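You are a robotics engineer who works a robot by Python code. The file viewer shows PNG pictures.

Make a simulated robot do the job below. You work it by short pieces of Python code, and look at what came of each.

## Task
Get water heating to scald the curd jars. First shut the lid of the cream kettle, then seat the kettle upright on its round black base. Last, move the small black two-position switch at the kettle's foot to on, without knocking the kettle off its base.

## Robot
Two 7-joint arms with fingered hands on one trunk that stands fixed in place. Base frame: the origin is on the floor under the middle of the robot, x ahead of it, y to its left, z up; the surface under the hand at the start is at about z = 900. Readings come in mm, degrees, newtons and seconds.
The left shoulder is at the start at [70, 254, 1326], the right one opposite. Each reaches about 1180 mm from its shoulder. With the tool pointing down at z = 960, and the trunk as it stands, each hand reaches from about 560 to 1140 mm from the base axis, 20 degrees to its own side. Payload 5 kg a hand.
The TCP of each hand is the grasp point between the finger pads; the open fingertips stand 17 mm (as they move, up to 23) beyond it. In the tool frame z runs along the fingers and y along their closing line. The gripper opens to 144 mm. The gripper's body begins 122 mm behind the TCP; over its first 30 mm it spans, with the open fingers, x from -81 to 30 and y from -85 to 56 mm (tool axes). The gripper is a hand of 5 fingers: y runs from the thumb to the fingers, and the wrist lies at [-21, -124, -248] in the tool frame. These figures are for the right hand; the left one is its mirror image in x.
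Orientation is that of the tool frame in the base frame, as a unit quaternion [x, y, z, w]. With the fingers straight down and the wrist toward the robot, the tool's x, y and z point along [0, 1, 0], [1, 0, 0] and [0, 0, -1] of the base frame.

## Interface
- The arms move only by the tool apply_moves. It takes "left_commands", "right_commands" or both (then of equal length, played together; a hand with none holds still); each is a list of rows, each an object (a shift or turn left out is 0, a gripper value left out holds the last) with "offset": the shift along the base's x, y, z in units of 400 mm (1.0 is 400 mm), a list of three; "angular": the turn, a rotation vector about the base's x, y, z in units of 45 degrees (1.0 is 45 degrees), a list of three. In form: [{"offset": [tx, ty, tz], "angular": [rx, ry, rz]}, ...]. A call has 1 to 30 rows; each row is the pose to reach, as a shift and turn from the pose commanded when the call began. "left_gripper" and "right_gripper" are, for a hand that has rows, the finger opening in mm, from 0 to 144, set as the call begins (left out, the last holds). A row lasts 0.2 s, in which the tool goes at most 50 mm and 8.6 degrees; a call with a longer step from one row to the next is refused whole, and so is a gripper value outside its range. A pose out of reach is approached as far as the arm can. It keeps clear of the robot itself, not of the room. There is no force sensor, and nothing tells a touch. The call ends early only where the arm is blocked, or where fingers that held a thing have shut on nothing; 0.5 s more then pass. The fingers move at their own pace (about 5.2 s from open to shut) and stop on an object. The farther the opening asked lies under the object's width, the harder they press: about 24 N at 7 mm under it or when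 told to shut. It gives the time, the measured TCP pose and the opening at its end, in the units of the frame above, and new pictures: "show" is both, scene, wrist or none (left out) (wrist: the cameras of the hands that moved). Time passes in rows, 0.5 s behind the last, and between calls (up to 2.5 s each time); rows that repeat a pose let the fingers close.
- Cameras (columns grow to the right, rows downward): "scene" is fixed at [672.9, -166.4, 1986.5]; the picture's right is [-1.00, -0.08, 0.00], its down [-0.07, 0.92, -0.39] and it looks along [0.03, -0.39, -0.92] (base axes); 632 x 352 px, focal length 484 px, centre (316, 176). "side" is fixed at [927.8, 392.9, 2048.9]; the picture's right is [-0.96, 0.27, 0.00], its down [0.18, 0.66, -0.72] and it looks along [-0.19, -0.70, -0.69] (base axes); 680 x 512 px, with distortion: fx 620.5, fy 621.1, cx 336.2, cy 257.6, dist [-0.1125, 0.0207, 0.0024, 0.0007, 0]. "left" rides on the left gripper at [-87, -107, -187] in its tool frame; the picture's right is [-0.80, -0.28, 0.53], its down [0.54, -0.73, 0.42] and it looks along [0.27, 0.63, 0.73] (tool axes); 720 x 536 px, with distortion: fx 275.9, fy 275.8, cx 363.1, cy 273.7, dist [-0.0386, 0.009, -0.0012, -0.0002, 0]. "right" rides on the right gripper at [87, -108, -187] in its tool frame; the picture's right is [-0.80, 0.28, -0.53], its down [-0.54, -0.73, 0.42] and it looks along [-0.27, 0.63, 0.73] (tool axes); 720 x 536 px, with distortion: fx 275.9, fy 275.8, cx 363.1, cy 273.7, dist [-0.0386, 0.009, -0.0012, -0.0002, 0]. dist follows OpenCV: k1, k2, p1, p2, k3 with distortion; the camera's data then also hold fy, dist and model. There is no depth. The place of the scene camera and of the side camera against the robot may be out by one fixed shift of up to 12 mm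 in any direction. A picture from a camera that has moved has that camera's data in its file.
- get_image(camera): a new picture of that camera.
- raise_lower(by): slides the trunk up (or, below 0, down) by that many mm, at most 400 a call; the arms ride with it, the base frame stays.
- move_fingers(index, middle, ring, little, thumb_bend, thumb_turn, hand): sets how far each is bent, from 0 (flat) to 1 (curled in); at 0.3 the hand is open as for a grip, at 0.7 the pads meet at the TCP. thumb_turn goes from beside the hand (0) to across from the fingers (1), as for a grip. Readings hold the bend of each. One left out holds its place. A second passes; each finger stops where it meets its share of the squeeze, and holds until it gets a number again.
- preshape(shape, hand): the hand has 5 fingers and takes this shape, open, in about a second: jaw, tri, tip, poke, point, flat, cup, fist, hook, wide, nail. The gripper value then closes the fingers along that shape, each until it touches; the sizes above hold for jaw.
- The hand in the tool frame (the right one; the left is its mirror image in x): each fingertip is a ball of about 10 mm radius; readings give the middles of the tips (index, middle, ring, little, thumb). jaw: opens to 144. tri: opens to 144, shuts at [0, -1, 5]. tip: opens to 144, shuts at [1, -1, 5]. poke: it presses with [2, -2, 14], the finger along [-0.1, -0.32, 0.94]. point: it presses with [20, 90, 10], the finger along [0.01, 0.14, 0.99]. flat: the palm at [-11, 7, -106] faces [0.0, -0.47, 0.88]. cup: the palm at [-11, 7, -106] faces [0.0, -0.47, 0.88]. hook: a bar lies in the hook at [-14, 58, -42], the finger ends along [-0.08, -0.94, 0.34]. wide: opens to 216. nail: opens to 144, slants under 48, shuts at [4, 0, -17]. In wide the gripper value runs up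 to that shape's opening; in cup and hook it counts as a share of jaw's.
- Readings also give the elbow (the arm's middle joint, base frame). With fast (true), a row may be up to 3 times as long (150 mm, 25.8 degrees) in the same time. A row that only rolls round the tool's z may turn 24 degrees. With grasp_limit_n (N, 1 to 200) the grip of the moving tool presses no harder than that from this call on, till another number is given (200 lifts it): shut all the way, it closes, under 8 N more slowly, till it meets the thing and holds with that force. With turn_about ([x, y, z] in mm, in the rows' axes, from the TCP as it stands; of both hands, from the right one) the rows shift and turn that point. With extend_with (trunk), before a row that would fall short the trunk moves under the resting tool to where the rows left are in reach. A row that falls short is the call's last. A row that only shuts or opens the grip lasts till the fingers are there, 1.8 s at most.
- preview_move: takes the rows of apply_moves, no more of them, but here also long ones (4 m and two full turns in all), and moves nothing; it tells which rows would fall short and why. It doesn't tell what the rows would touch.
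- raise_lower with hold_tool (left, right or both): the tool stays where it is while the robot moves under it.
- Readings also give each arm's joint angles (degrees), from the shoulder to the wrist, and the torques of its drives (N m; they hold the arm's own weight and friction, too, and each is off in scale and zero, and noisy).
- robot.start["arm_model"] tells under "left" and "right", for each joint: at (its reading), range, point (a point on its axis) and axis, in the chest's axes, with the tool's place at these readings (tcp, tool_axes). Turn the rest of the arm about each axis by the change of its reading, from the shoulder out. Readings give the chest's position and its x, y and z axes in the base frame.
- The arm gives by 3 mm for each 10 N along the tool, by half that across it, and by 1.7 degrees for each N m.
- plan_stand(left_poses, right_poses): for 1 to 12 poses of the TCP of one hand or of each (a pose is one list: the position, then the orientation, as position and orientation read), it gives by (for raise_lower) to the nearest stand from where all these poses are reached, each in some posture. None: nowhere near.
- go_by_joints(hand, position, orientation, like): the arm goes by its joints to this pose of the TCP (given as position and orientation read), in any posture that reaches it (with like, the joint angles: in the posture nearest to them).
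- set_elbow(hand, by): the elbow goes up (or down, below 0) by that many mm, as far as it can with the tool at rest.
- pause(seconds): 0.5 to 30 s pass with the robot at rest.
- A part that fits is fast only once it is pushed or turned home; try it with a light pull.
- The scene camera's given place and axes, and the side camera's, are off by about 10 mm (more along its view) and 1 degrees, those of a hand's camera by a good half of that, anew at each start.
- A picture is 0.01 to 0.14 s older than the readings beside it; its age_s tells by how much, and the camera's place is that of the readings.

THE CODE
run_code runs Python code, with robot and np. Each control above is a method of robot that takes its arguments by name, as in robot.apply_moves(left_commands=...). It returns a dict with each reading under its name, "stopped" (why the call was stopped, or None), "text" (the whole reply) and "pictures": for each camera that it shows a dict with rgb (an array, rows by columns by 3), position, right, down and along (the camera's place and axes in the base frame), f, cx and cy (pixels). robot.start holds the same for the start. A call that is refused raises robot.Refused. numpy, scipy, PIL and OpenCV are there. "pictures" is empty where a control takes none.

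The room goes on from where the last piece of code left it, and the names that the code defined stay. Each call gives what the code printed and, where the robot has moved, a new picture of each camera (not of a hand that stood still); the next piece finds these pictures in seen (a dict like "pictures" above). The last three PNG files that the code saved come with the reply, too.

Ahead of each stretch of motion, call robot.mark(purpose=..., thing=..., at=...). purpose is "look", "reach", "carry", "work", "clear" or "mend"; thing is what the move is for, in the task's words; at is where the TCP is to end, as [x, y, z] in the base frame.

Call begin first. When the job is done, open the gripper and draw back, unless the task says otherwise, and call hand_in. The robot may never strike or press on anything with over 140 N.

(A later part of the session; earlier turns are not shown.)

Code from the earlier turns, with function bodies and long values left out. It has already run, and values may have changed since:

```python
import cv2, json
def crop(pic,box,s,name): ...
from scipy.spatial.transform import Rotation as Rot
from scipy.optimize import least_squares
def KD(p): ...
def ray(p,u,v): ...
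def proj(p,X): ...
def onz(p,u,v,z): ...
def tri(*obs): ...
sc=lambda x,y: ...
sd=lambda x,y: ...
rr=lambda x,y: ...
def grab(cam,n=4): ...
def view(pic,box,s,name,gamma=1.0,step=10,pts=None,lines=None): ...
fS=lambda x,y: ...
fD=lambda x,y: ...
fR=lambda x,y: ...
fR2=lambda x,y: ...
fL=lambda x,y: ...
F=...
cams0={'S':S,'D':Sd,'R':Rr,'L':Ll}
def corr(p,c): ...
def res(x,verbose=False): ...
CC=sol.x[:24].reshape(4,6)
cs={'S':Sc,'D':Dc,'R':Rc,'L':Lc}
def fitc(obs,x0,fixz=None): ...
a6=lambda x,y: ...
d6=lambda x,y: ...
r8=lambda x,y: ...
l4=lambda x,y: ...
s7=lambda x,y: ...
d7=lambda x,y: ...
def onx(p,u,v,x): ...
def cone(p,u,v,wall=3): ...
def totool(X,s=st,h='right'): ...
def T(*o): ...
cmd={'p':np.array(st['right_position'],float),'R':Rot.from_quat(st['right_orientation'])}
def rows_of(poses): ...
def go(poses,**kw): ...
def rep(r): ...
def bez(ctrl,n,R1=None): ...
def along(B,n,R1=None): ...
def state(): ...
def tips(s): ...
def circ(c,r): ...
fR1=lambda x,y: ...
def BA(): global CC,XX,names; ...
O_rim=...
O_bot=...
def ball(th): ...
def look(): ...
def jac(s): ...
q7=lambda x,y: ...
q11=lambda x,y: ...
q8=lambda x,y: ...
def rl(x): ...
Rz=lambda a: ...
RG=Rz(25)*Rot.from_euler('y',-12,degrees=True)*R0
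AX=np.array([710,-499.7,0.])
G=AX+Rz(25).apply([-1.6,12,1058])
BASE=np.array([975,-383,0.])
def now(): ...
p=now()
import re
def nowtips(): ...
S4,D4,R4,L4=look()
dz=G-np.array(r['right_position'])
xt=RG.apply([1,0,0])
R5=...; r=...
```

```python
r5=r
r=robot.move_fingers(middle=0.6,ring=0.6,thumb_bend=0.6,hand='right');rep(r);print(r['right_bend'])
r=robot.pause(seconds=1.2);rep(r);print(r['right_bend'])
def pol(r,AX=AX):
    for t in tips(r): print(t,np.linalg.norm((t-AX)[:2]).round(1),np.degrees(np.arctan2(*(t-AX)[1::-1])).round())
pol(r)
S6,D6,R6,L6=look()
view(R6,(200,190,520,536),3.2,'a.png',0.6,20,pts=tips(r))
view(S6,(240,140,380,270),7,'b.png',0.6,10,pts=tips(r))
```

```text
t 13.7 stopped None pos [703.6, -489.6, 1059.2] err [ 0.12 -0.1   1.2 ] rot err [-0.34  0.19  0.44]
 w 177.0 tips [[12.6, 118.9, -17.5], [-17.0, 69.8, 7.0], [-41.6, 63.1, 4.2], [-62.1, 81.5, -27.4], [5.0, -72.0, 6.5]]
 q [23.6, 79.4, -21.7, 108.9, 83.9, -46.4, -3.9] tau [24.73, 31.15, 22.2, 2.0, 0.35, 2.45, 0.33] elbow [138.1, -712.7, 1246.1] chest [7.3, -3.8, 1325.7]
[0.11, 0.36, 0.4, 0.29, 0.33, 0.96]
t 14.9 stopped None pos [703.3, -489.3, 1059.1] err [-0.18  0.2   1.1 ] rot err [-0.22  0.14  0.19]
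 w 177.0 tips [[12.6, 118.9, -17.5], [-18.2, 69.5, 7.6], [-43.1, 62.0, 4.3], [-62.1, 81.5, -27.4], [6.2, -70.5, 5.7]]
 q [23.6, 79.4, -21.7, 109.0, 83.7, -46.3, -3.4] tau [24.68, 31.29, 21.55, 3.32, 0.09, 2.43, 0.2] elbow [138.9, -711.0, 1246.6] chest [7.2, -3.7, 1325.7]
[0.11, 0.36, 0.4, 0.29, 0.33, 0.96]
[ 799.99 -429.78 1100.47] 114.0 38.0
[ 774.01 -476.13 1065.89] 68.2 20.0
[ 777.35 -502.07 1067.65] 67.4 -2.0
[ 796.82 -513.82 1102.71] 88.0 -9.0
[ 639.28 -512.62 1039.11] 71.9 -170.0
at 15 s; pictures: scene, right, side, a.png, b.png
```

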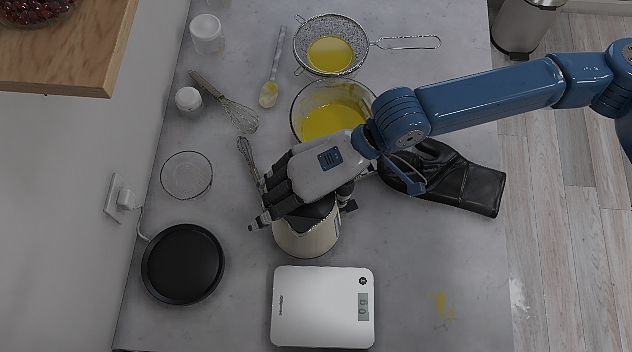

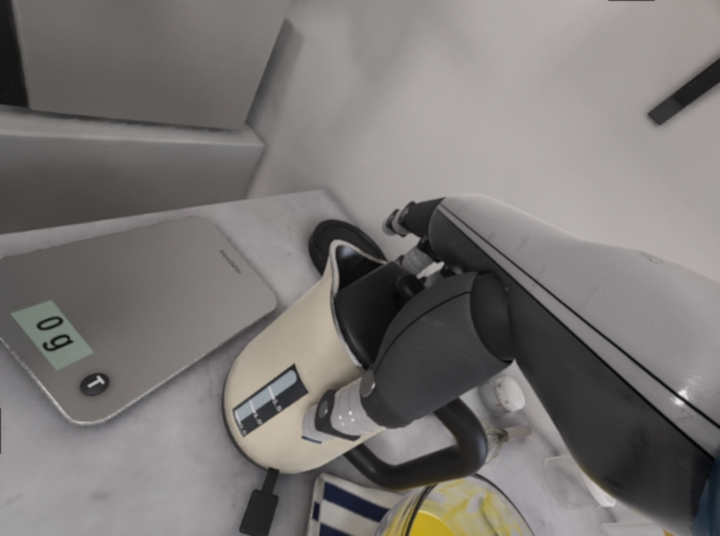

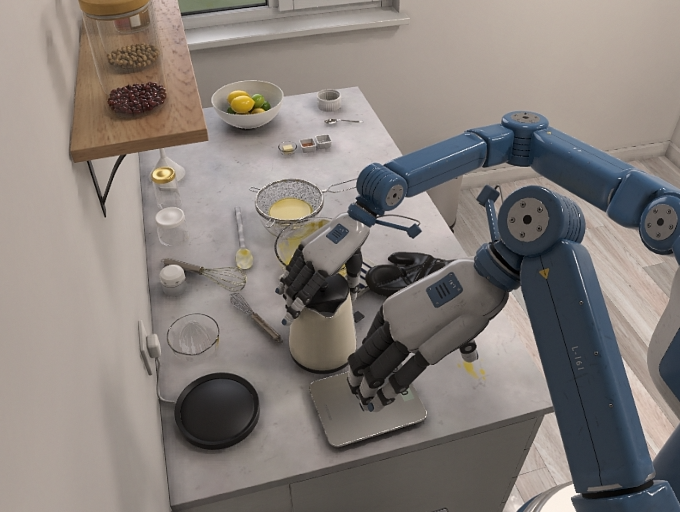

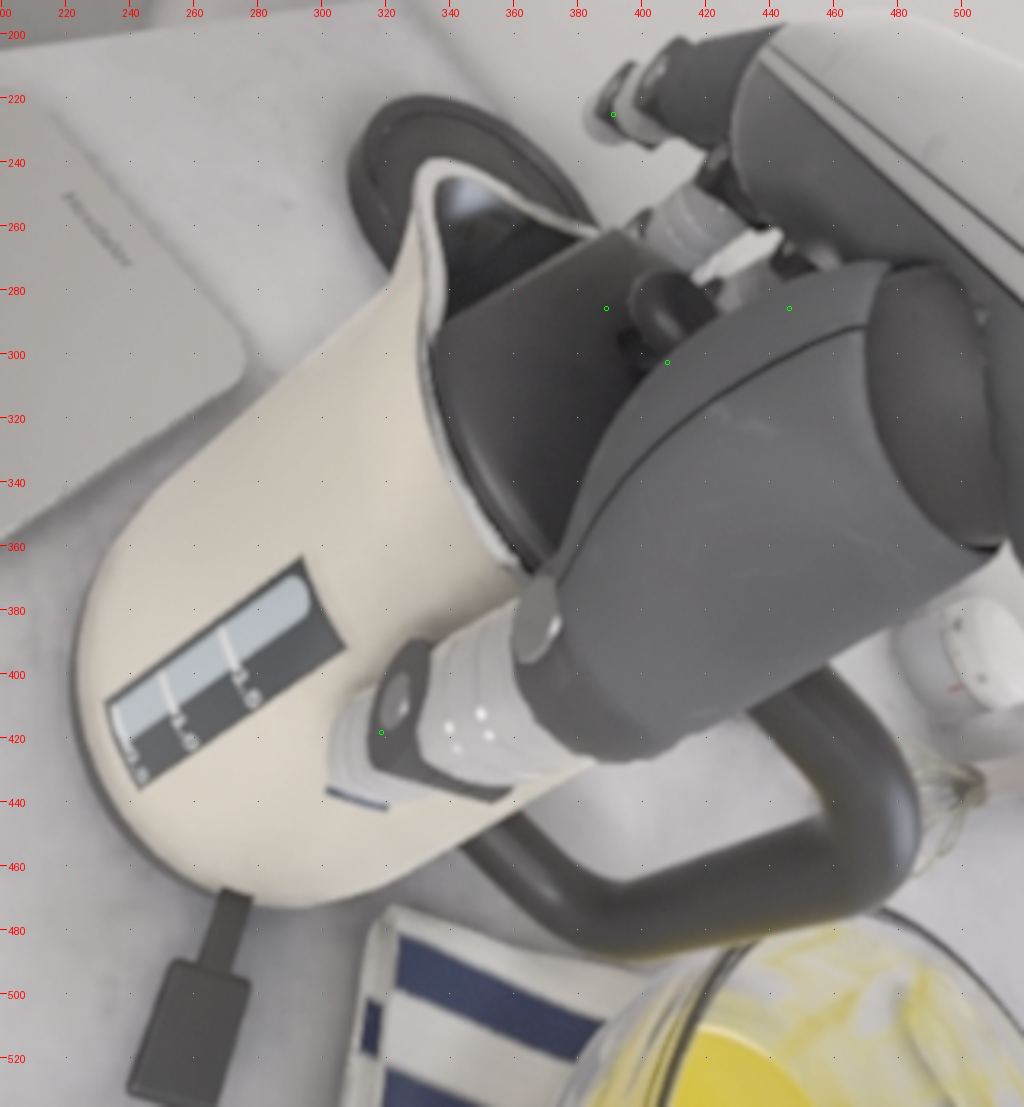

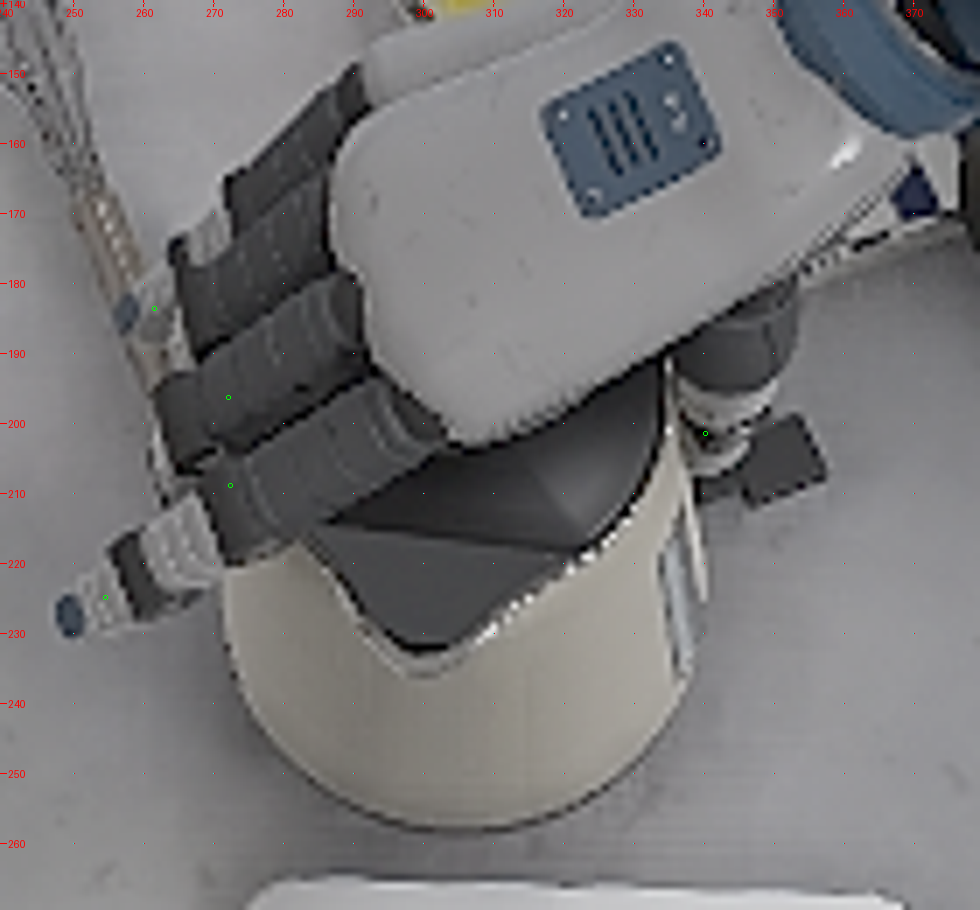

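```python
r6=r
robot.mark(purpose='carry',thing='cream kettle',at=[float(a) for a in G-AX+BASE+[0,0,17]])
r=go(along([cmd['p'],cmd['p']+[2,3,17]],5));print(r['right_bend'])
S7,D7,R7,L7=look()
view(R7,(200,190,520,536),3.2,'a.png',0.6,20,pts=tips(r))
view(D7,(255,220,385,390),6,'b.png',0.6,10)
```

```text
t 16.2 stopped None pos [705.9, -486.4, 1072.4] err [ 0.42  0.1  -2.6 ] rot err [-0.06  0.6   0.13]
 w 176.8 tips [[12.6, 118.9, -17.5], [-16.8, 67.7, 8.5], [-41.5, 58.9, 5.2], [-62.1, 81.5, -27.4], [6.2, -70.5, 5.7]]
 q [25.4, 78.9, -21.5, 109.1, 83.8, -48.7, -2.9] tau [31.29, 32.44, 28.23, 4.01, 0.15, 4.74, 0.14] elbow [144.4, -708.4, 1245.7] chest [7.8, -4.6, 1325.2]
[0.11, 0.38, 0.42, 0.29, 0.33, 0.96]
at 16 s; pictures: scene, right, side, a.png, b.png
```

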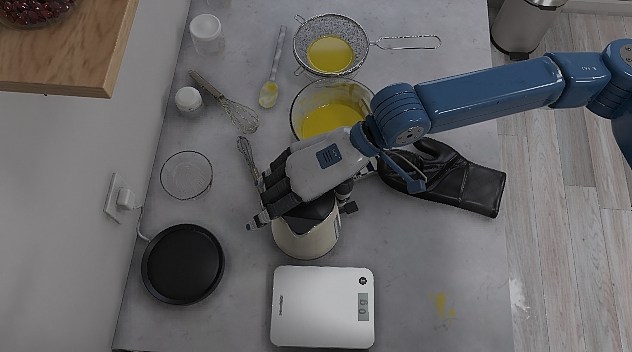

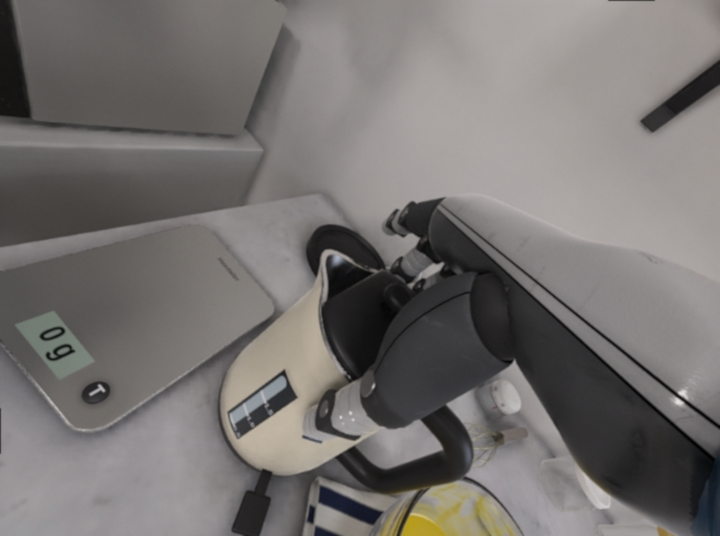

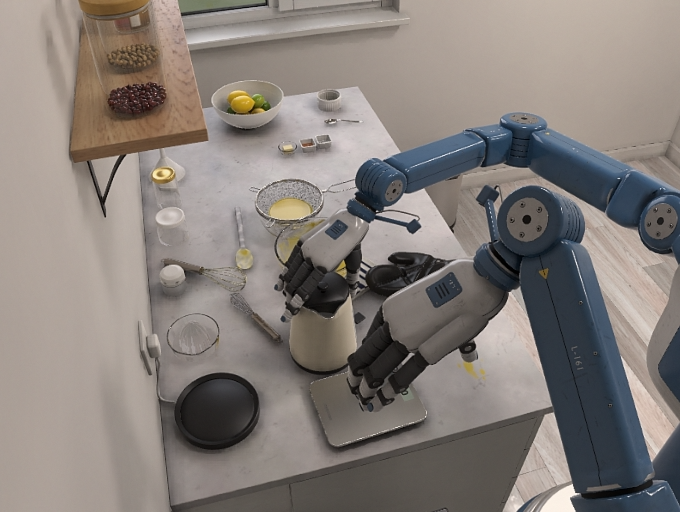

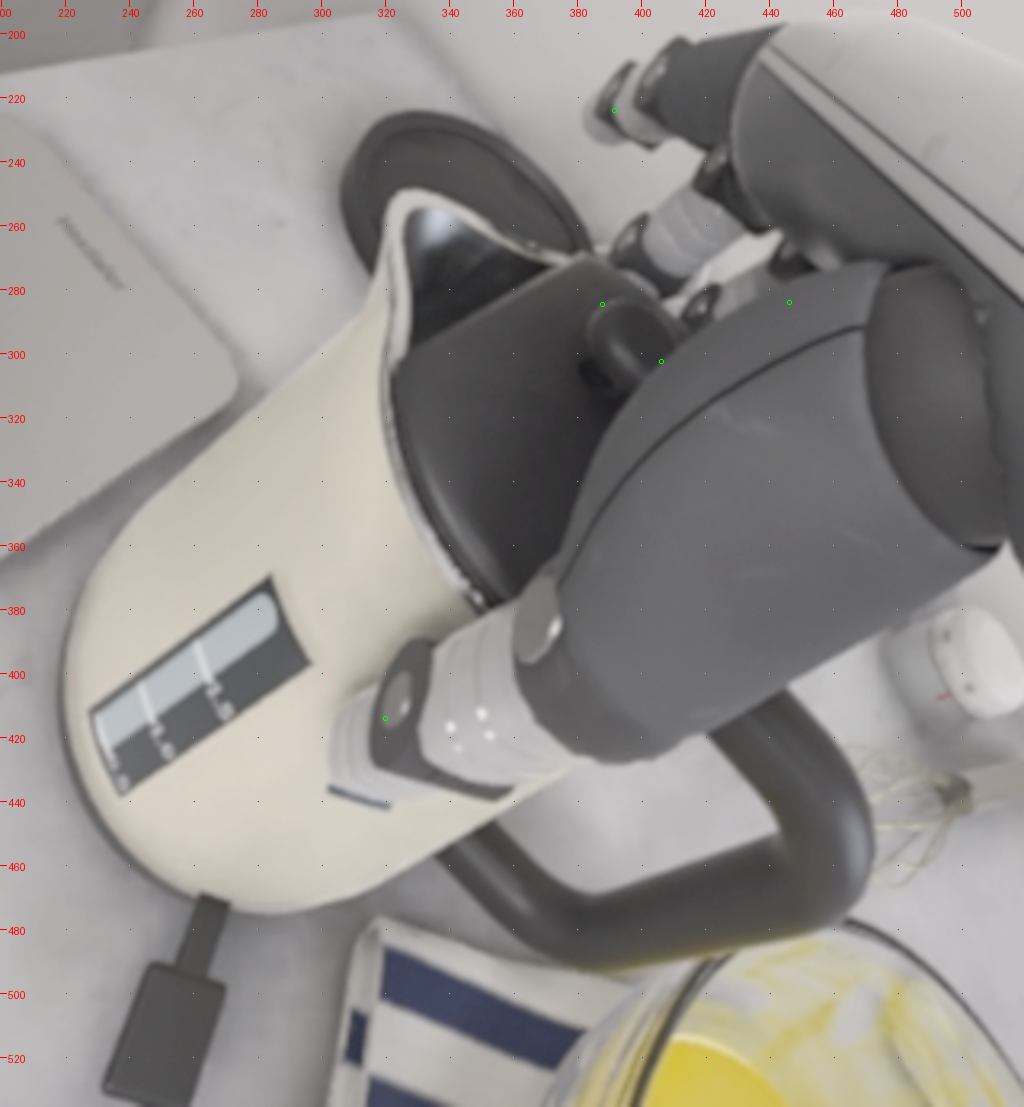

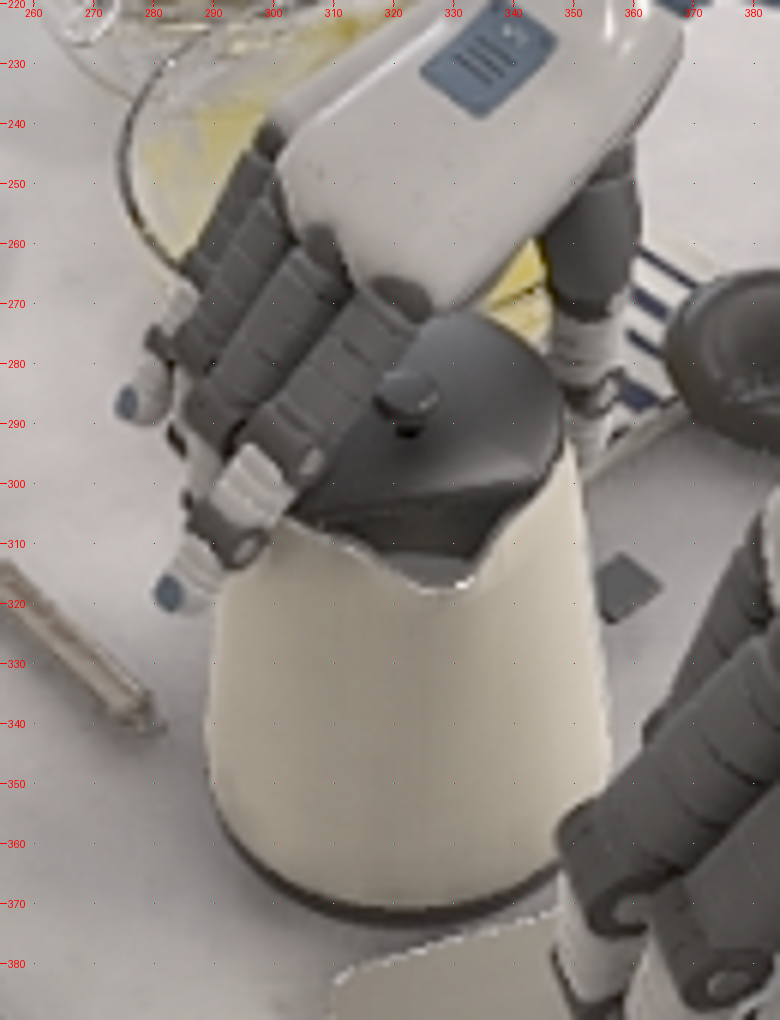

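```python
r7=r
J,_=jac(r7);dt=np.array(r7['right_joint torques'])-r6['right_joint torques']
print('F',np.linalg.lstsq(J[:,:3],dt,rcond=None)[0],J[:,2],dt)
view(R5,(200,190,520,536),3.2,'a.png',0.6,20)
view(R4,(190,280,430,536),4,'b.png',0.6,20)
view(S7,(255,150,375,270),8,'c.png',0.6,10)
```

```text
F [3.24 0.9  9.64] [0.63 0.21 0.6  0.08 0.03 0.17 0.02] [ 6.61  1.15  6.68  0.69  0.06  2.31 -0.06]
at 16 s; pictures: a.png, b.png, c.png
```

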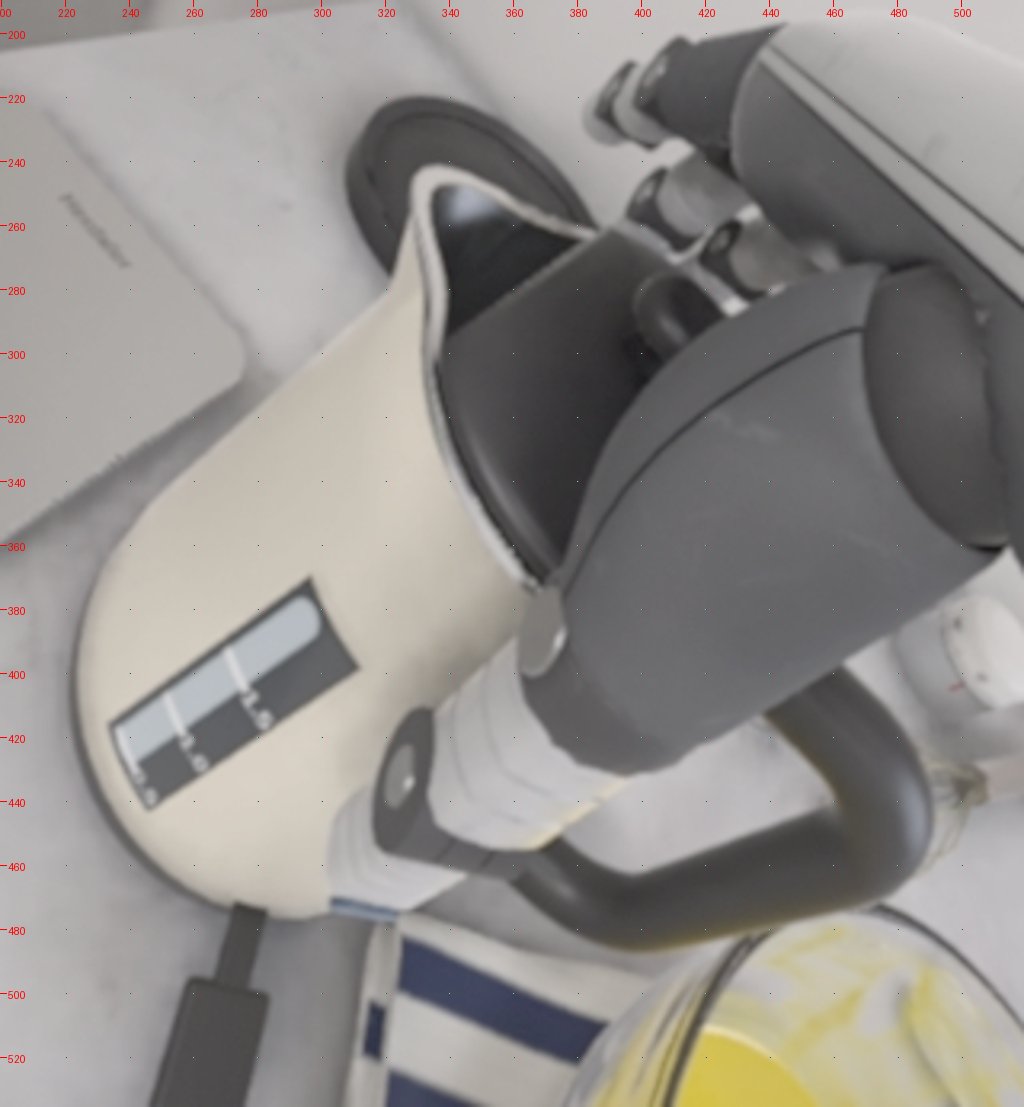

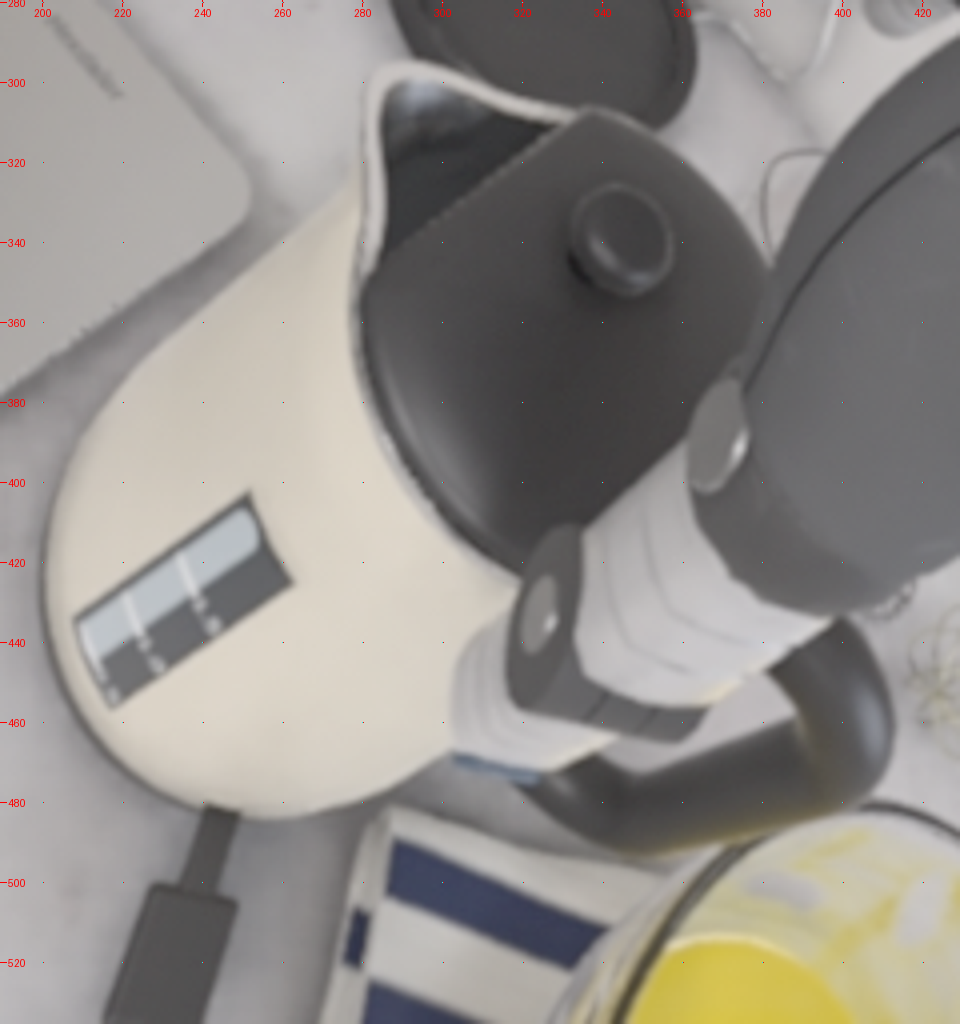

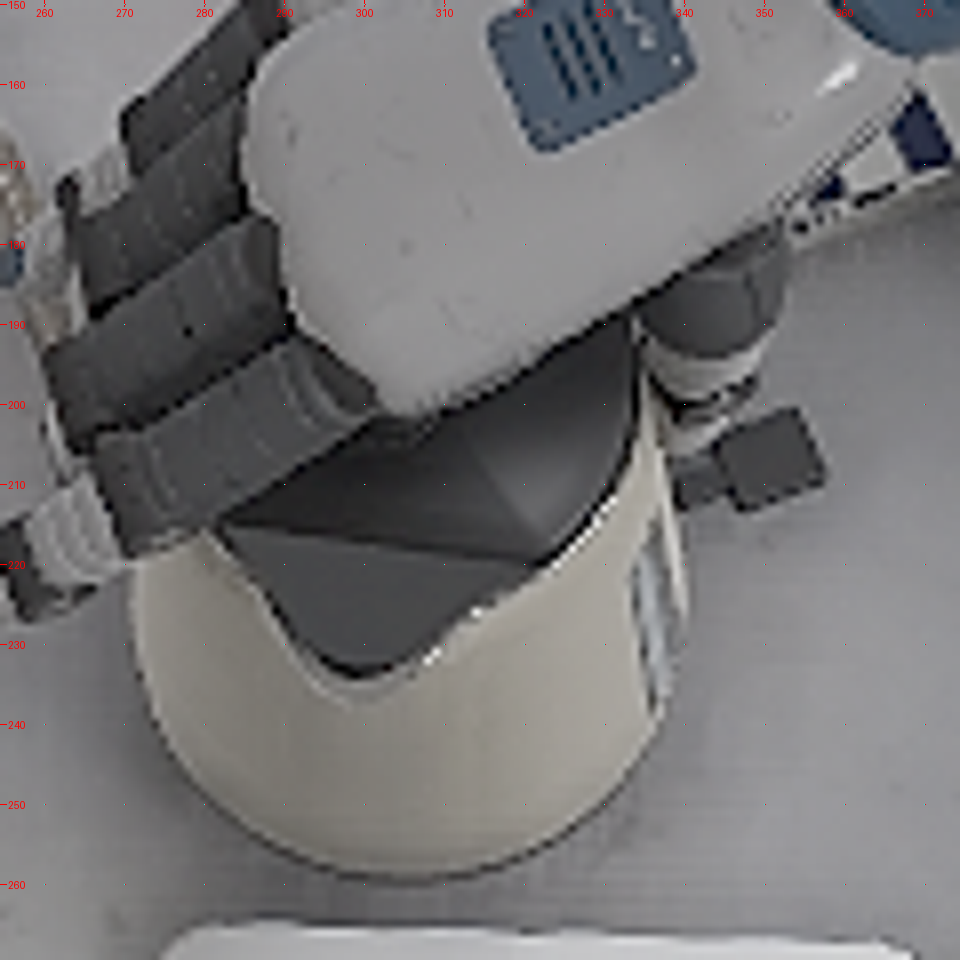

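```python
def uncorr(p,c):
    q=dict(p);M=np.stack([p['right'],p['down'],p['along']],1)@Rot.from_rotvec(np.radians(c[3:])).as_matrix().T
    q['right'],q['down'],q['along']=M.T;q['position']=p['position']-M@c[:3];return q
raw7=[uncorr(p,CC[i]) for i,p in enumerate([S7,D7,R7,L7])]
cams0['R4']=uncorr(R4,CC[2]);cams0['R5']=uncorr(R5,CC[2])
f5=lambda x,y:('R5',200+x/3.2-.5,190+y/3.2-.5)
f4=lambda x,y:('R4',190+x/4-.5,280+y/4-.5)
F['g1']+=[f5(311,576),f4(249,490)];F['g2']+=[f5(360,667),f4(295,582)];F['g3']+=[f5(107,724),f4(73,620)]
F['g4']=[f5(149,812),f4(112,710),r8(182,882),fR1(640,795)]
F['sw3']+=[f5(270,994),f4(239,901)];F['sw4']+=[f5(190,977),f4(151,883)]
F['sw0']+=[f5(251,906),f4(223,808)]
F['logo']+=[f5(95,231)]
F['lc']=[('D',306.5,305),('L',683.5,195),f4(588,105),f5(610,226),('S',282.5,213.7)]
F['spout']=[a6(318,682),d6(428,626),r8(180,188),fR1(626,374),f4(388,82),f5(437,186),l4(858,400)]
BA()
O_bot+=[f5(71,690),f5(110,840),f5(190,900),f4(41,570),f4(80,730),f4(150,790)]
print(fitc(O_rim,[710,-500,1090,55])[0],fitc(O_bot,[710,-500,900,78]))
# handle: tube with elliptical section in the plane x=710
def hp(k,q): return onx(cs[k[0]],k[1],k[2],710)[1:]
for n,a,b in [('top',f5(764,712),f5(845,666)),('top2',f5(815,762),f5(900,712)),('corner',f5(840,808),f5(933,835)),('v1',f5(780,828),f5(805,920)),('v2',f5(690,862),f5(710,940)),('bc',f5(625,873),f5(610,948)),('bot',f5(562,838),f5(512,882))]:
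    print(n,hp(a,0),hp(b,0),(hp(a,0)+hp(b,0))/2)
```

```text
T [ 578.1 -380.7  916.7] [0.3 0.2 0.1 0.1]
d1 [ 588.5 -355.3  916.8] [1.1 0.4 0.5 0.5]
d2 [ 565.4 -357.5  912.5] [0.6 0.7 0.3 0.3]
d3 [ 561.4 -297.6  915.6] [0.4 0.1 0.1 0.1]
d4 [ 584.5 -295.9  917.9] [0.3 0.5 0.2 0.4 1. ]
logo [ 750.8 -314.   917.6] [0.6 0.6 0.6 0.5 0.6 0.3]
corner [1093.4 -198.5  902.1] [0.5 0.2 2.1 0.6 1.2]
so1 [1094.1 -518.4 1094.6] [0.6 0.9 0.6 1.2]
so2 [1094.5 -436.8 1093.6] [0.2 0.2 1.1 0.4]
st1 [ 425.4 -363.3  898.4] [0.4 0.3 0.4]
st2 [ 381.9 -332.2  899.7] [0.1 0.1]
strain [ 417.8 -973.4 1002. ] [0.3 0.8 1.2]
spoon [ 836.3 -864.8  912.2] [0.2 0.1 0.1]
timer [1030.  -786.4  961.2] [0.6 0.3 1.  0.9]
butter [  619.  -1315.6   925.8] [0.3 0.3]
sp1 [  549.6 -1325.2   926.7] [0.1 0.1]
sp2 [  493.8 -1329.7   928.8] [0.2 0.2]
sw [ 615.5 -557.   919.8] [0.3 0.2 0.1]
juicer [1000.1 -588.4  939.7] [0.5 0.2 0.5 0.9 0.7]
thumb [ 414.8 -678.6 1357.1] [0.4 0.5]
shelf [ 896.9 -418.3 1546.6] [0. 0.]
knob [ 711.6 -574.9 1174.8] [0.3 0.4 0.1]
lidc [ 751.  -547.4 1200.6] [0.3 0.2 0.6]
g1 [ 650.  -476.6 1041. ] [0.3 0.2 0.6 0.9]
g2 [ 645.1 -498.3 1041.5] [0.2 0.3 0.8 1.1]
g3 [ 640.7 -472.2  928.1] [0.  0.3 0.5 0.4]
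sw1 [ 608.8 -574.9  921.8] [0.4 0.3 0.2 0.1]
sw2 [ 596.9 -553.4  921. ] [0.3 0.4 0.4 0.3]
sw3 [ 634.  -560.2  920.3] [0.2 0.1 0.5 1.2 0.9]
sw4 [ 621.1 -539.4  920.7] [0.2 0.3 0.4 0.9 1.4]
sw0 [ 645.2 -540.8  916.6] [0.2 0.4 0.9 0.9]
idx1 [ 709.6 -606.8 1180.8] [0.4 0. ]
th1 [ 545.4 -615.7 1182.1] [0.1 0.4]
g4 [ 634.7 -498.1  931. ] [1.4 0.7 0.1 0.3]
lc [ 750.6 -457.5 1100.4] [1.  0.4 0.7 1.2 0.3]
spout [ 710.  -424.1 1093.9] [0.6 0.8 2.1 1.  1.3 0.7 3.2]
[[ 9.25  6.94  9.46  0.29  0.01 -0.26]
 [ 8.58  6.33  2.5   0.59 -0.29  0.25]
 [ 1.77  2.63 -0.61  0.96  0.47 -0.11]
 [ 7.91  0.69  3.62  0.23 -1.37  0.28]]
[ 710.5 -501.3 1094.7   55.4] (array([ 711.3, -501.5,  903.4,   78. ]), array([ 0.1, -0.4, -0.8, -0.2, -0.8, -1.8, -0.6,  0.4,  0.7,  1.1, -0.8,  2.7,  2.1, -0. , -2.1, -1.6,  0.6,  0.1,  2.5,  0.6, -0. , -0.1, -1.5]))
top [-579.5 1064.2] [-576.  1093.1] [-577.75 1078.65]
top2 [-596.7 1066.3] [-591.4 1096.4] [-594.05 1081.35]
corner [-610.6 1062.6] [-624.1 1079.9] [-617.35 1071.25]
v1 [-611.5 1041.5] [-640.2 1025.6] [-625.85 1033.55]
v2 [-614.4 1004. ] [-640.9  987.8] [-627.65  995.9 ]
bc [-612.6  976.8] [-637.3  944.6] [-624.95  960.7 ]
bot [-595.2  963.3] [-605.2  924.5] [-600.2  943.9]
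at 16 s; pictures: none, as the robot has not moved
```

```python
K0=np.array([710.9,-501.4,900.])
KM={n:XX[n]-K0 for n in ['g1','g2','g3','g4','sw0','sw1','sw2','sw3','sw4','lc','spout']}
def kpose(obs,bot=[],x0=None):
    def rs(x):
        Rm=Rot.from_rotvec(np.radians(x[3:]));out=[]
        for n,p,u,v in obs: out+=list(proj(p,Rm.apply(KM[n])+x[:3])[0]-(u,v))
        nz=Rm.apply([0,0,1]);c=x[:3]+3.4*nz
        for p,u,v in bot:
            o,d=ray(p,u,v);X=o+d*((c-o)@nz)/(d@nz);out.append((np.linalg.norm(X-c)-77.6)/1.5)
        return out
    s=least_squares(rs,np.r_[K0,0,0,0] if x0 is None else x0,loss='soft_l1');print('kettle',s.x,'res',np.round(s.fun,1));return s.x
S7,D7,R7,L7=[corr(p,CC[i]) for i,p in enumerate(raw7)]
V=lambda p,b,s:(lambda x,y:(p,b[0]+x/s-.5,b[1]+y/s-.5))
a=V(R7,(200,190),3.2);b=V(D7,(255,220),6);c=V(S7,(255,150),8)
k7=kpose([('g1',*a(272,574)),('g2',*a(313,663)),('g3',*a(88,711)),('g4',*a(121,798)),('sw0',*a(216,897)),('sw3',*a(227,986)),('sw4',*a(150,961)),('sw2',*a(102,1090)),('lc',*a(588,251)),('spout',*a(413,208)),
('sw1',*b(620,552)),('sw2',*b(663,585)),('spout',*b(452,582)),('sw1',*c(795,405)),('sw2',*c(829,482)),('sw4',*c(740,514)),('spout',*c(362,682)),('lc',*c(215,523))],
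[c(400,885),c(250,838),c(550,840),b(410,928),b(290,890),b(520,897)])
def Rside(al,ps):
    z=np.array([np.cos(np.radians(ps)),0,-np.sin(np.radians(ps))]);y=np.array([0,-1.,0]);x=np.cross(y,z)
    return Rz(al)*Rot.from_matrix(np.stack([x,y,z],1))
RS=Rside(-6,4)
print(np.degrees((RS*cmd['R'].inv()).magnitude()))
print(robot.preview_move(right_commands=rows_of([(cmd['p']+[0,0,75],RG),([590,-490,1130],Rot.from_rotvec((RS*RG.inv()).as_rotvec()/2)*RG),([610,-490,1045],RS),([722,-500,1045],RS),([722,-500,1095],RS),([985,-385,1095],RS),([985,-385,1060],RS)]))['text'])
```

```text
kettle [ 710.92 -497.43  899.96    0.32    0.1    -3.04] res [-0.1  0.3 -0.   0.3 -0.4  0.  -0.1 -0.8 -0.3 -0.2  0.3 -1.   0.  -0.1  0.1 -0.2 -1.8  0.  -0.3 -0.1  0.4 -0.2  0.2  0.2 -0.7 -0.6  0.5 -0.6  0.4
 -0.8  0.4 -0.4 -0.4 -0.5 -0.6 -1.2  1.2  2.  -0.6  1.2 -0.8 -0.2]
130.30442619640257
right hand would fall short: row 3 (row 3: the arm would meet the robot's body; short by 22.0 mm and 16.0 degrees; another posture of the arm reaches the last pose; with extend_with the robot looks for a place from which the rows are in reach)
right fingertips at the last pose, as now bent (base frame): [[956.0, -501.0, 1075.0], [984.0, -453.0, 1043.0], [980.0, -443.0, 1018.0], [945.0, -462.0, 1001.0], [999.0, -314.0, 1066.0]]
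at 16 s; pictures: scene, side
```

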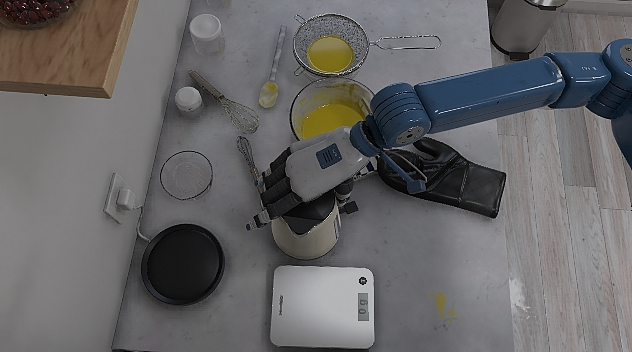

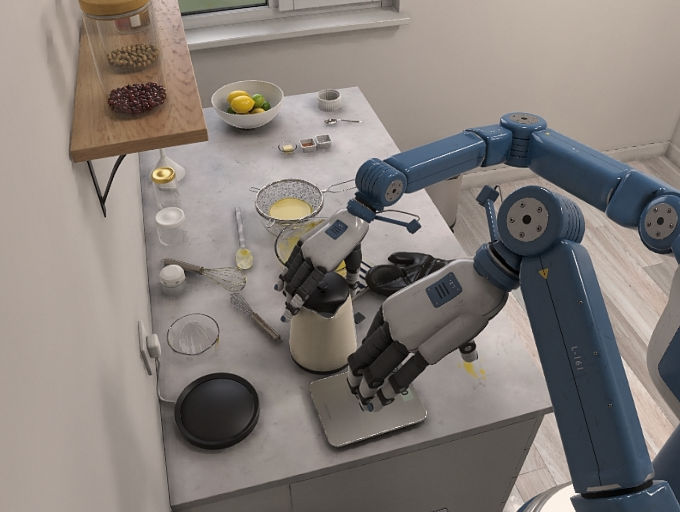

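```python
def prev(poses):
    t=robot.preview_move(right_commands=rows_of(poses))['text']; return t.split('\n')[0]
def slerp(A,B,s): return Rot.from_rotvec((B*A.inv()).as_rotvec()*s)*A
C=np.array([711,-497.4,0])
for al,ps in [(-6,4),(-6,15),(5,4),(15,4),(25,4),(15,12)]:
    RS=Rside(al,ps);g=C+Rz(al).apply([10,0,1045])
    for back in (110,60):
        b_=g-Rz(al).apply([back,0,0])
        print(al,ps,back,prev([(cmd['p']+[0,0,75],RG),(b_+[0,0,85],slerp(RG,RS,.5)),(b_,RS),(g,RS),(g+[0,0,50],RS),(g-C+BASE+[0,0,50],RS),(g-C+BASE+[0,0,15],RS)]))
```

```text
-6 4 110 right hand would fall short: row 3 (row 3: the arm would meet the robot's body; short by 20.0 mm and 15.0 degrees; another posture of the arm reaches the last pose; with extend_with the robot looks for a place from which the rows are in reach)
-6 4 60 right hand would fall short: row 3 (row 3: the arm would meet the robot's body; short by 14.0 mm and 10.0 degrees; another posture of the arm reaches the last pose; with extend_with the robot looks for a place from which the rows are in reach)
-6 15 110 right hand would fall short: row 3 (row 3: the arm would meet the robot's body; short by 8.0 mm and 6.0 degrees; another posture of the arm reaches the last pose; with extend_with the robot looks for a place from which the rows are in reach)
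-6 15 60 every row is in reach
5 4 110 right hand would fall short: row 3 (row 3: the arm would meet the robot's body; short by 5.0 mm and 4.0 degrees; another posture of the arm reaches the last pose; with extend_with the robot looks for a place from which the rows are in reach)
5 4 60 right hand would fall short: row 3 (row 3: the arm would meet the robot's body; short by 3.0 mm and 2.0 degrees; another posture of the arm reaches the last pose; with extend_with the robot looks for a place from which the rows are in reach)
15 4 110 every row is in reach
15 4 60 every row is in reach
25 4 110 every row is in reach
25 4 60 every row is in reach
15 12 110 every row is in reach
15 12 60 every row is in reach
at 16 s; pictures: scene, side
```

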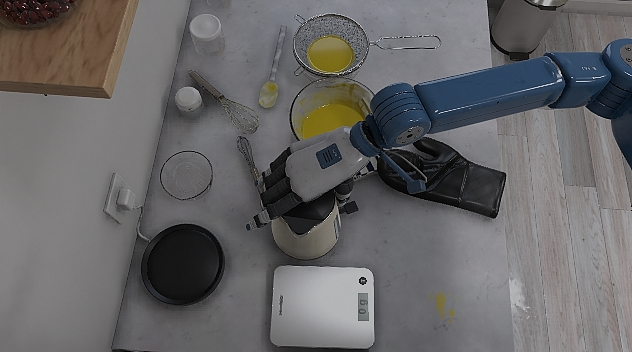

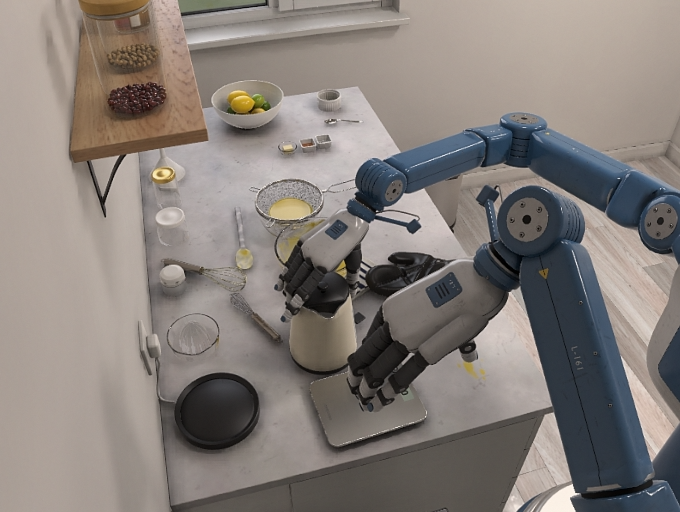

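```python
for q in [(412,200),(408,240),(393,285),(350,320)]: print('spout profile',onx(cs['R5'],*f5(*q)[1:],710.5))
def segd(P,a,b):
    a=np.array(a,float);b=np.array(b,float);t=np.clip((P-a)@(b-a)/((b-a)@(b-a)),0,1);return np.linalg.norm(P-a-t[:,None]*(b-a),axis=1)
def sdf(P,k):
    Q=Rot.from_rotvec(np.radians(k[3:])).inv().apply(P-k[:3]);rr_=np.hypot(Q[:,0],Q[:,1]);z=Q[:,2]
    az=np.degrees(np.arctan2(Q[:,0],Q[:,1]))
    rw=79-(np.clip(z,15,195)-15)*20/180+21*np.exp(-(az/19)**2)*np.clip((z-150)/45,0,1)**1.5
    dr=rr_-rw;dz=z-203
    body=np.where((dr>0)&(dz>0),np.hypot(dr,dz),np.maximum(dr,dz))
    body=np.minimum(body,segd(Q,(0,13,200),(0,13,217))-12)
    H=[(0,-60,177),(0,-100,181),(0,-117,172),(0,-124,155),(0,-126,95),(0,-123,62),(0,-100,44),(0,-75,38)]
    Q2=Q.copy();Q2[:,0]=np.maximum(np.abs(Q[:,0])-3.5,0)
    h=np.min([segd(Q2,H[i],H[i+1]) for i in range(len(H)-1)],0)-9.5
    rb=np.hypot(P[:,0]-662,P[:,1]+735)
    bowl=np.where(P[:,2]>1007,np.hypot(np.maximum(rb-110,0),P[:,2]-1007),rb-110+(1007-P[:,2])*0.15)
    return body,h,bowl
HAND={'index':([(16,42,-91),(15,67,-52),(12.5,83,-21),(10.8,96,-2)],[13,11,10.5,9.5]),
'middle':([(-12,58,-90),(-16,90.4,-54),(-17,92,-16),(-16,82,5)],[13,11,10.5,9.5]),
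'ring':([(-36,58,-92),(-39,91,-57),(-40,93,-21),(-40,83,0)],[13,11,10.5,9.5]),
'little':([(-60,50,-100),(-61,88,-80),(-62,96,-48),(-62,86,-27)],[13,11,10.5,9.5]),
'thumb':([(5,-38,-130),(5,-54,-95),(4,-69,-72),(1,-84,-28),(0,-93,-1)],[24,23,14,13,10]),
'palm1':([(12,35,-112),(12,-45,-160)],[21,24]),'palm2':([(-25,45,-108),(-25,-45,-160)],[21,24]),'palm3':([(-60,40,-112),(-58,-45,-160)],[21,24]),
'wrist':([(-21,-80,-190),(-21,-124,-248)],[45,70])}
def handpts(H):
    out={}
    for n,(p,rad) in H.items():
        p=np.array(p,float);t=np.linspace(0,len(p)-1,6*len(p))
        out[n]=(np.stack([np.interp(t,range(len(p)),p[:,j]) for j in range(3)],1),np.interp(t,range(len(p)),rad))
    return out
HP=handpts(HAND)
def clear(p,R,k,full=False):
    res={}
    for n,(P_,rad) in HP.items():
        W_=R.apply(P_)+p;res[n]=[float((d-rad).min().round(1)) for d in sdf(W_,k)]+[float((W_[:,2]-rad-900).min().round())]
    if full: return res
    return [min((v[i],n) for n,v in res.items()) for i in range(4)]
kk=np.array([711,-497.4,900,0,0,-3.])
RS=Rside(4,8);GS=C+Rz(4).apply([13,0,1043])
for n,v in clear(GS,RS,kk,True).items(): print(n,v)
RP=Rside(3,14);PS=np.array([645,-497,1052.])
def route(p0,R0_,ctrl,R1,n,rs=lambda s:s):
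    from math import comb
    Cc=np.array([p0]+ctrl,float);k=len(Cc)-1;t=np.linspace(0,1,400)
    B=sum(comb(k,i)*(t**i*(1-t)**(k-i))[:,None]*Cc[i] for i in range(k+1));L=np.r_[0,np.cumsum(np.linalg.norm(np.diff(B,axis=0),axis=1))]
    out=[]
    for i in range(1,n+1):
        u=i/n;s=0.5*u+0.5*(1-np.cos(np.pi*u))/2
        out.append((np.array([np.interp(s*L[-1],L,B[:,j]) for j in range(3)]),slerp(R0_,R1,rs(u))))
    return out
def ramp(a,b):
    def f(u):
        x=np.clip((u-a)/(b-a),0,1);return 0.6*x+0.4*(1-np.cos(np.pi*x))/2
    return f
P1=route(cmd['p'],RG,[cmd['p']+[0,0,120],[665,-485,1215],[590,-480,1150],PS],RP,24,ramp(0.14,0.92))
P2=route(PS,RP,[GS],RS,7)
for p,R in P1+P2: print(p.round(),clear(p,R,kk))
print(prev(P1+P2[1::2]+[P2[-1]]))
```

```text
spout profile [ 710.5 -421.8 1085.1]
spout profile [ 710.5 -427.9 1075.6]
spout profile [ 710.5 -432.9 1061.5]
spout profile [ 710.5 -430.4 1040.4]
index [2.5, -1.7, 57.8, 144.0]
middle [7.4, 11.9, 33.6, 117.0]
ring [4.7, 11.5, 23.1, 94.0]
little [8.2, 16.1, 21.8, 76.0]
thumb [6.9, 101.4, 152.3, 133.0]
palm1 [19.7, 58.5, 89.9, 149.0]
palm2 [20.5, 67.6, 64.4, 112.0]
palm3 [22.9, 86.4, 68.0, 78.0]
wrist [86.1, 164.9, 182.1, 87.0]
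[ 705. -486. 1081.] [(12.2, 'middle'), (64.9, 'thumb'), (107.6, 'thumb'), (153.0, 'thumb')]
[ 705. -486. 1088.] [(12.3, 'middle'), (66.1, 'thumb'), (111.2, 'thumb'), (160.0, 'thumb')]
[ 705. -486. 1097.] [(12.7, 'middle'), (67.7, 'thumb'), (115.8, 'thumb'), (168.0, 'thumb')]
[ 704. -486. 1106.] [(16.6, 'middle'), (71.5, 'thumb'), (122.8, 'thumb'), (175.0, 'thumb')]
[ 703. -486. 1116.] [(23.3, 'thumb'), (77.2, 'thumb'), (131.9, 'thumb'), (182.0, 'thumb')]
[ 701. -486. 1127.] [(26.3, 'thumb'), (84.2, 'thumb'), (142.4, 'thumb'), (189.0, 'thumb')]
[ 699. -486. 1139.] [(29.8, 'thumb'), (92.8, 'thumb'), (154.3, 'thumb'), (197.0, 'thumb')]
[ 695. -486. 1151.] [(35.3, 'thumb'), (103.3, 'thumb'), (167.5, 'thumb'), (206.0, 'thumb')]
[ 689. -486. 1163.] [(44.0, 'thumb'), (105.8, 'ring'), (181.9, 'thumb'), (215.0, 'thumb')]
[ 679. -485. 1173.] [(55.6, 'thumb'), (106.2, 'ring'), (196.5, 'thumb'), (223.0, 'thumb')]
[ 666. -485. 1177.] [(68.0, 'thumb'), (101.9, 'ring'), (199.3, 'little'), (225.0, 'thumb')]
[ 653. -485. 1172.] [(71.2, 'middle'), (91.8, 'ring'), (185.5, 'little'), (221.0, 'thumb')]
[ 642. -485. 1163.] [(62.0, 'ring'), (77.9, 'ring'), (166.9, 'little'), (213.0, 'thumb')]
[ 635. -486. 1151.] [(47.3, 'ring'), (63.6, 'ring'), (146.2, 'little'), (204.0, 'thumb')]
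[ 630. -486. 1138.] [(35.3, 'ring'), (51.4, 'ring'), (124.7, 'little'), (194.0, 'thumb')]
[ 628. -488. 1125.] [(28.6, 'middle'), (43.0, 'ring'), (103.7, 'little'), (186.0, 'thumb')]
[ 627. -489. 1113.] [(21.5, 'middle'), (39.8, 'ring'), (84.2, 'little'), (178.0, 'thumb')]
[ 628. -490. 1101.] [(23.6, 'middle'), (36.1, 'middle'), (67.4, 'little'), (164.0, 'little')]
[ 630. -491. 1090.] [(27.5, 'middle'), (35.3, 'middle'), (54.4, 'little'), (145.0, 'little')]
[ 633. -493. 1080.] [(29.2, 'middle'), (37.4, 'index'), (45.9, 'little'), (128.0, 'little')]
[ 636. -494. 1071.] [(29.9, 'middle'), (36.8, 'index'), (41.6, 'little'), (114.0, 'little')]
[ 639. -495. 1064.] [(29.8, 'middle'), (38.7, 'index'), (38.6, 'ring'), (101.0, 'little')]
[ 642. -496. 1057.] [(28.1, 'middle'), (37.0, 'index'), (34.3, 'ring'), (94.0, 'little')]
[ 645. -497. 1052.] [(26.4, 'middle'), (35.3, 'index'), (31.1, 'ring'), (89.0, 'little')]
[ 653. -497. 1051.] [(21.7, 'middle'), (28.5, 'index'), (28.7, 'ring'), (87.0, 'little')]
[ 664. -497. 1050.] [(15.7, 'middle'), (19.0, 'index'), (26.0, 'ring'), (86.0, 'little')]
[ 677. -497. 1048.] [(10.0, 'middle'), (9.4, 'index'), (24.1, 'ring'), (83.0, 'little')]
[ 692. -497. 1047.] [(6.2, 'middle'), (4.1, 'index'), (22.5, 'little'), (81.0, 'little')]
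[ 705. -497. 1045.] [(4.4, 'ring'), (1.0, 'index'), (21.1, 'little'), (79.0, 'little')]
[ 716. -497. 1044.] [(3.9, 'ring'), (-0.9, 'index'), (21.1, 'little'), (77.0, 'little')]
[ 724. -496. 1043.] [(2.5, 'index'), (-1.7, 'index'), (21.8, 'little'), (76.0, 'little')]
every row is in reach
at 16 s; pictures: scene, side
```

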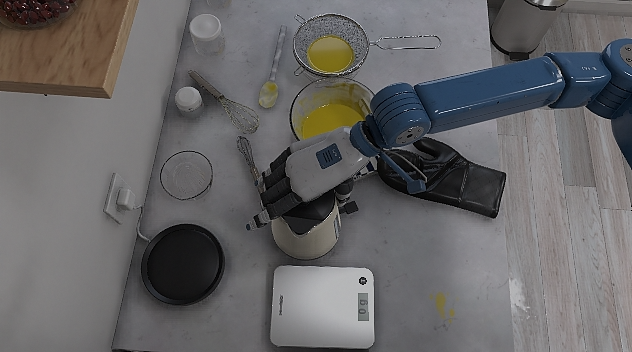

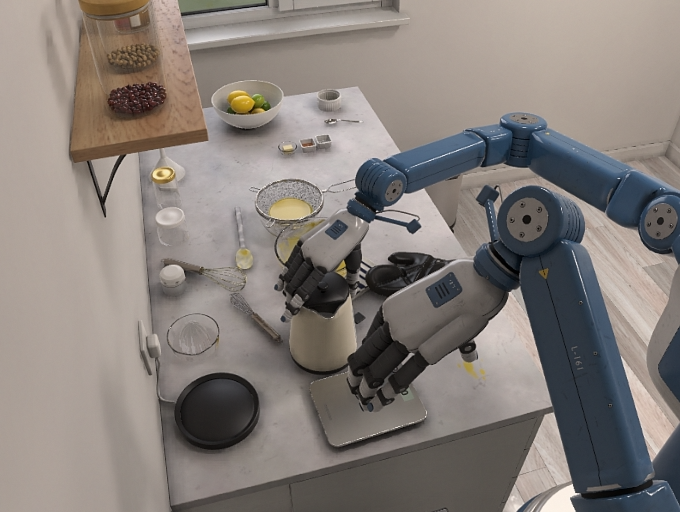

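```python
robot.mark(purpose='mend',thing='cream kettle',at=[float(a) for a in PS])
r=robot.move_fingers(index=0.22,middle=0.29,ring=0.28,little=0.27,thumb_bend=0.2,hand='right');rep(r);print(r['right_bend'])
ft=np.array(r['right_fingertips'])
if ft[1,1]>76 and ft[2,1]>70 and ft[4,1]<-78:
    PS=np.array([645,-499,1047.])
    P1=route(cmd['p'],RG,[cmd['p']+[0,0,110],[665,-485,1200],[590,-480,1150],PS],RP,25,ramp(0.12,0.94))
    r=go(P1);print(r['right_bend'])
```

```text
t 17.4 stopped None pos [705.7, -487.7, 1075.9] err [ 0.22 -1.2   0.9 ] rot err [-0.23 -0.11  0.02]
 w 171.9 tips [[10.0, 93.1, -0.4], [-16.7, 87.0, 5.3], [-40.2, 86.5, -0.7], [-62.1, 81.5, -27.4], [-1.2, -92.5, -0.9]]
 q [24.9, 79.3, -21.2, 109.4, 83.6, -47.8, -2.5] tau [25.54, 30.29, 22.98, 2.59, -0.08, 2.77, 0.0] elbow [140.0, -710.3, 1249.6] chest [6.8, -2.8, 1325.6]
[0.24, 0.28, 0.28, 0.29, 0.22, 0.97]
t 23.5 stopped None pos [644.7, -499.1, 1050.3] err [-0.3 -0.1  3.3] rot err [-0.24  0.21 -0.28]
 w 169.9 tips [[10.0, 90.2, 1.5], [-16.7, 87.0, 5.3], [-40.0, 86.3, -1.5], [-61.4, 82.0, -26.6], [-1.2, -92.5, -0.9]]
 q [-9.5, 5.9, 17.6, 134.2, -20.7, -52.8, 106.4] tau [13.9, 11.81, 5.75, 18.65, -1.43, 2.91, -0.24] elbow [24.9, -314.5, 861.7] chest [5.5, -2.4, 1324.8]
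[0.25, 0.28, 0.28, 0.28, 0.23, 0.97]
at 24 s; pictures: scene, right, side
```

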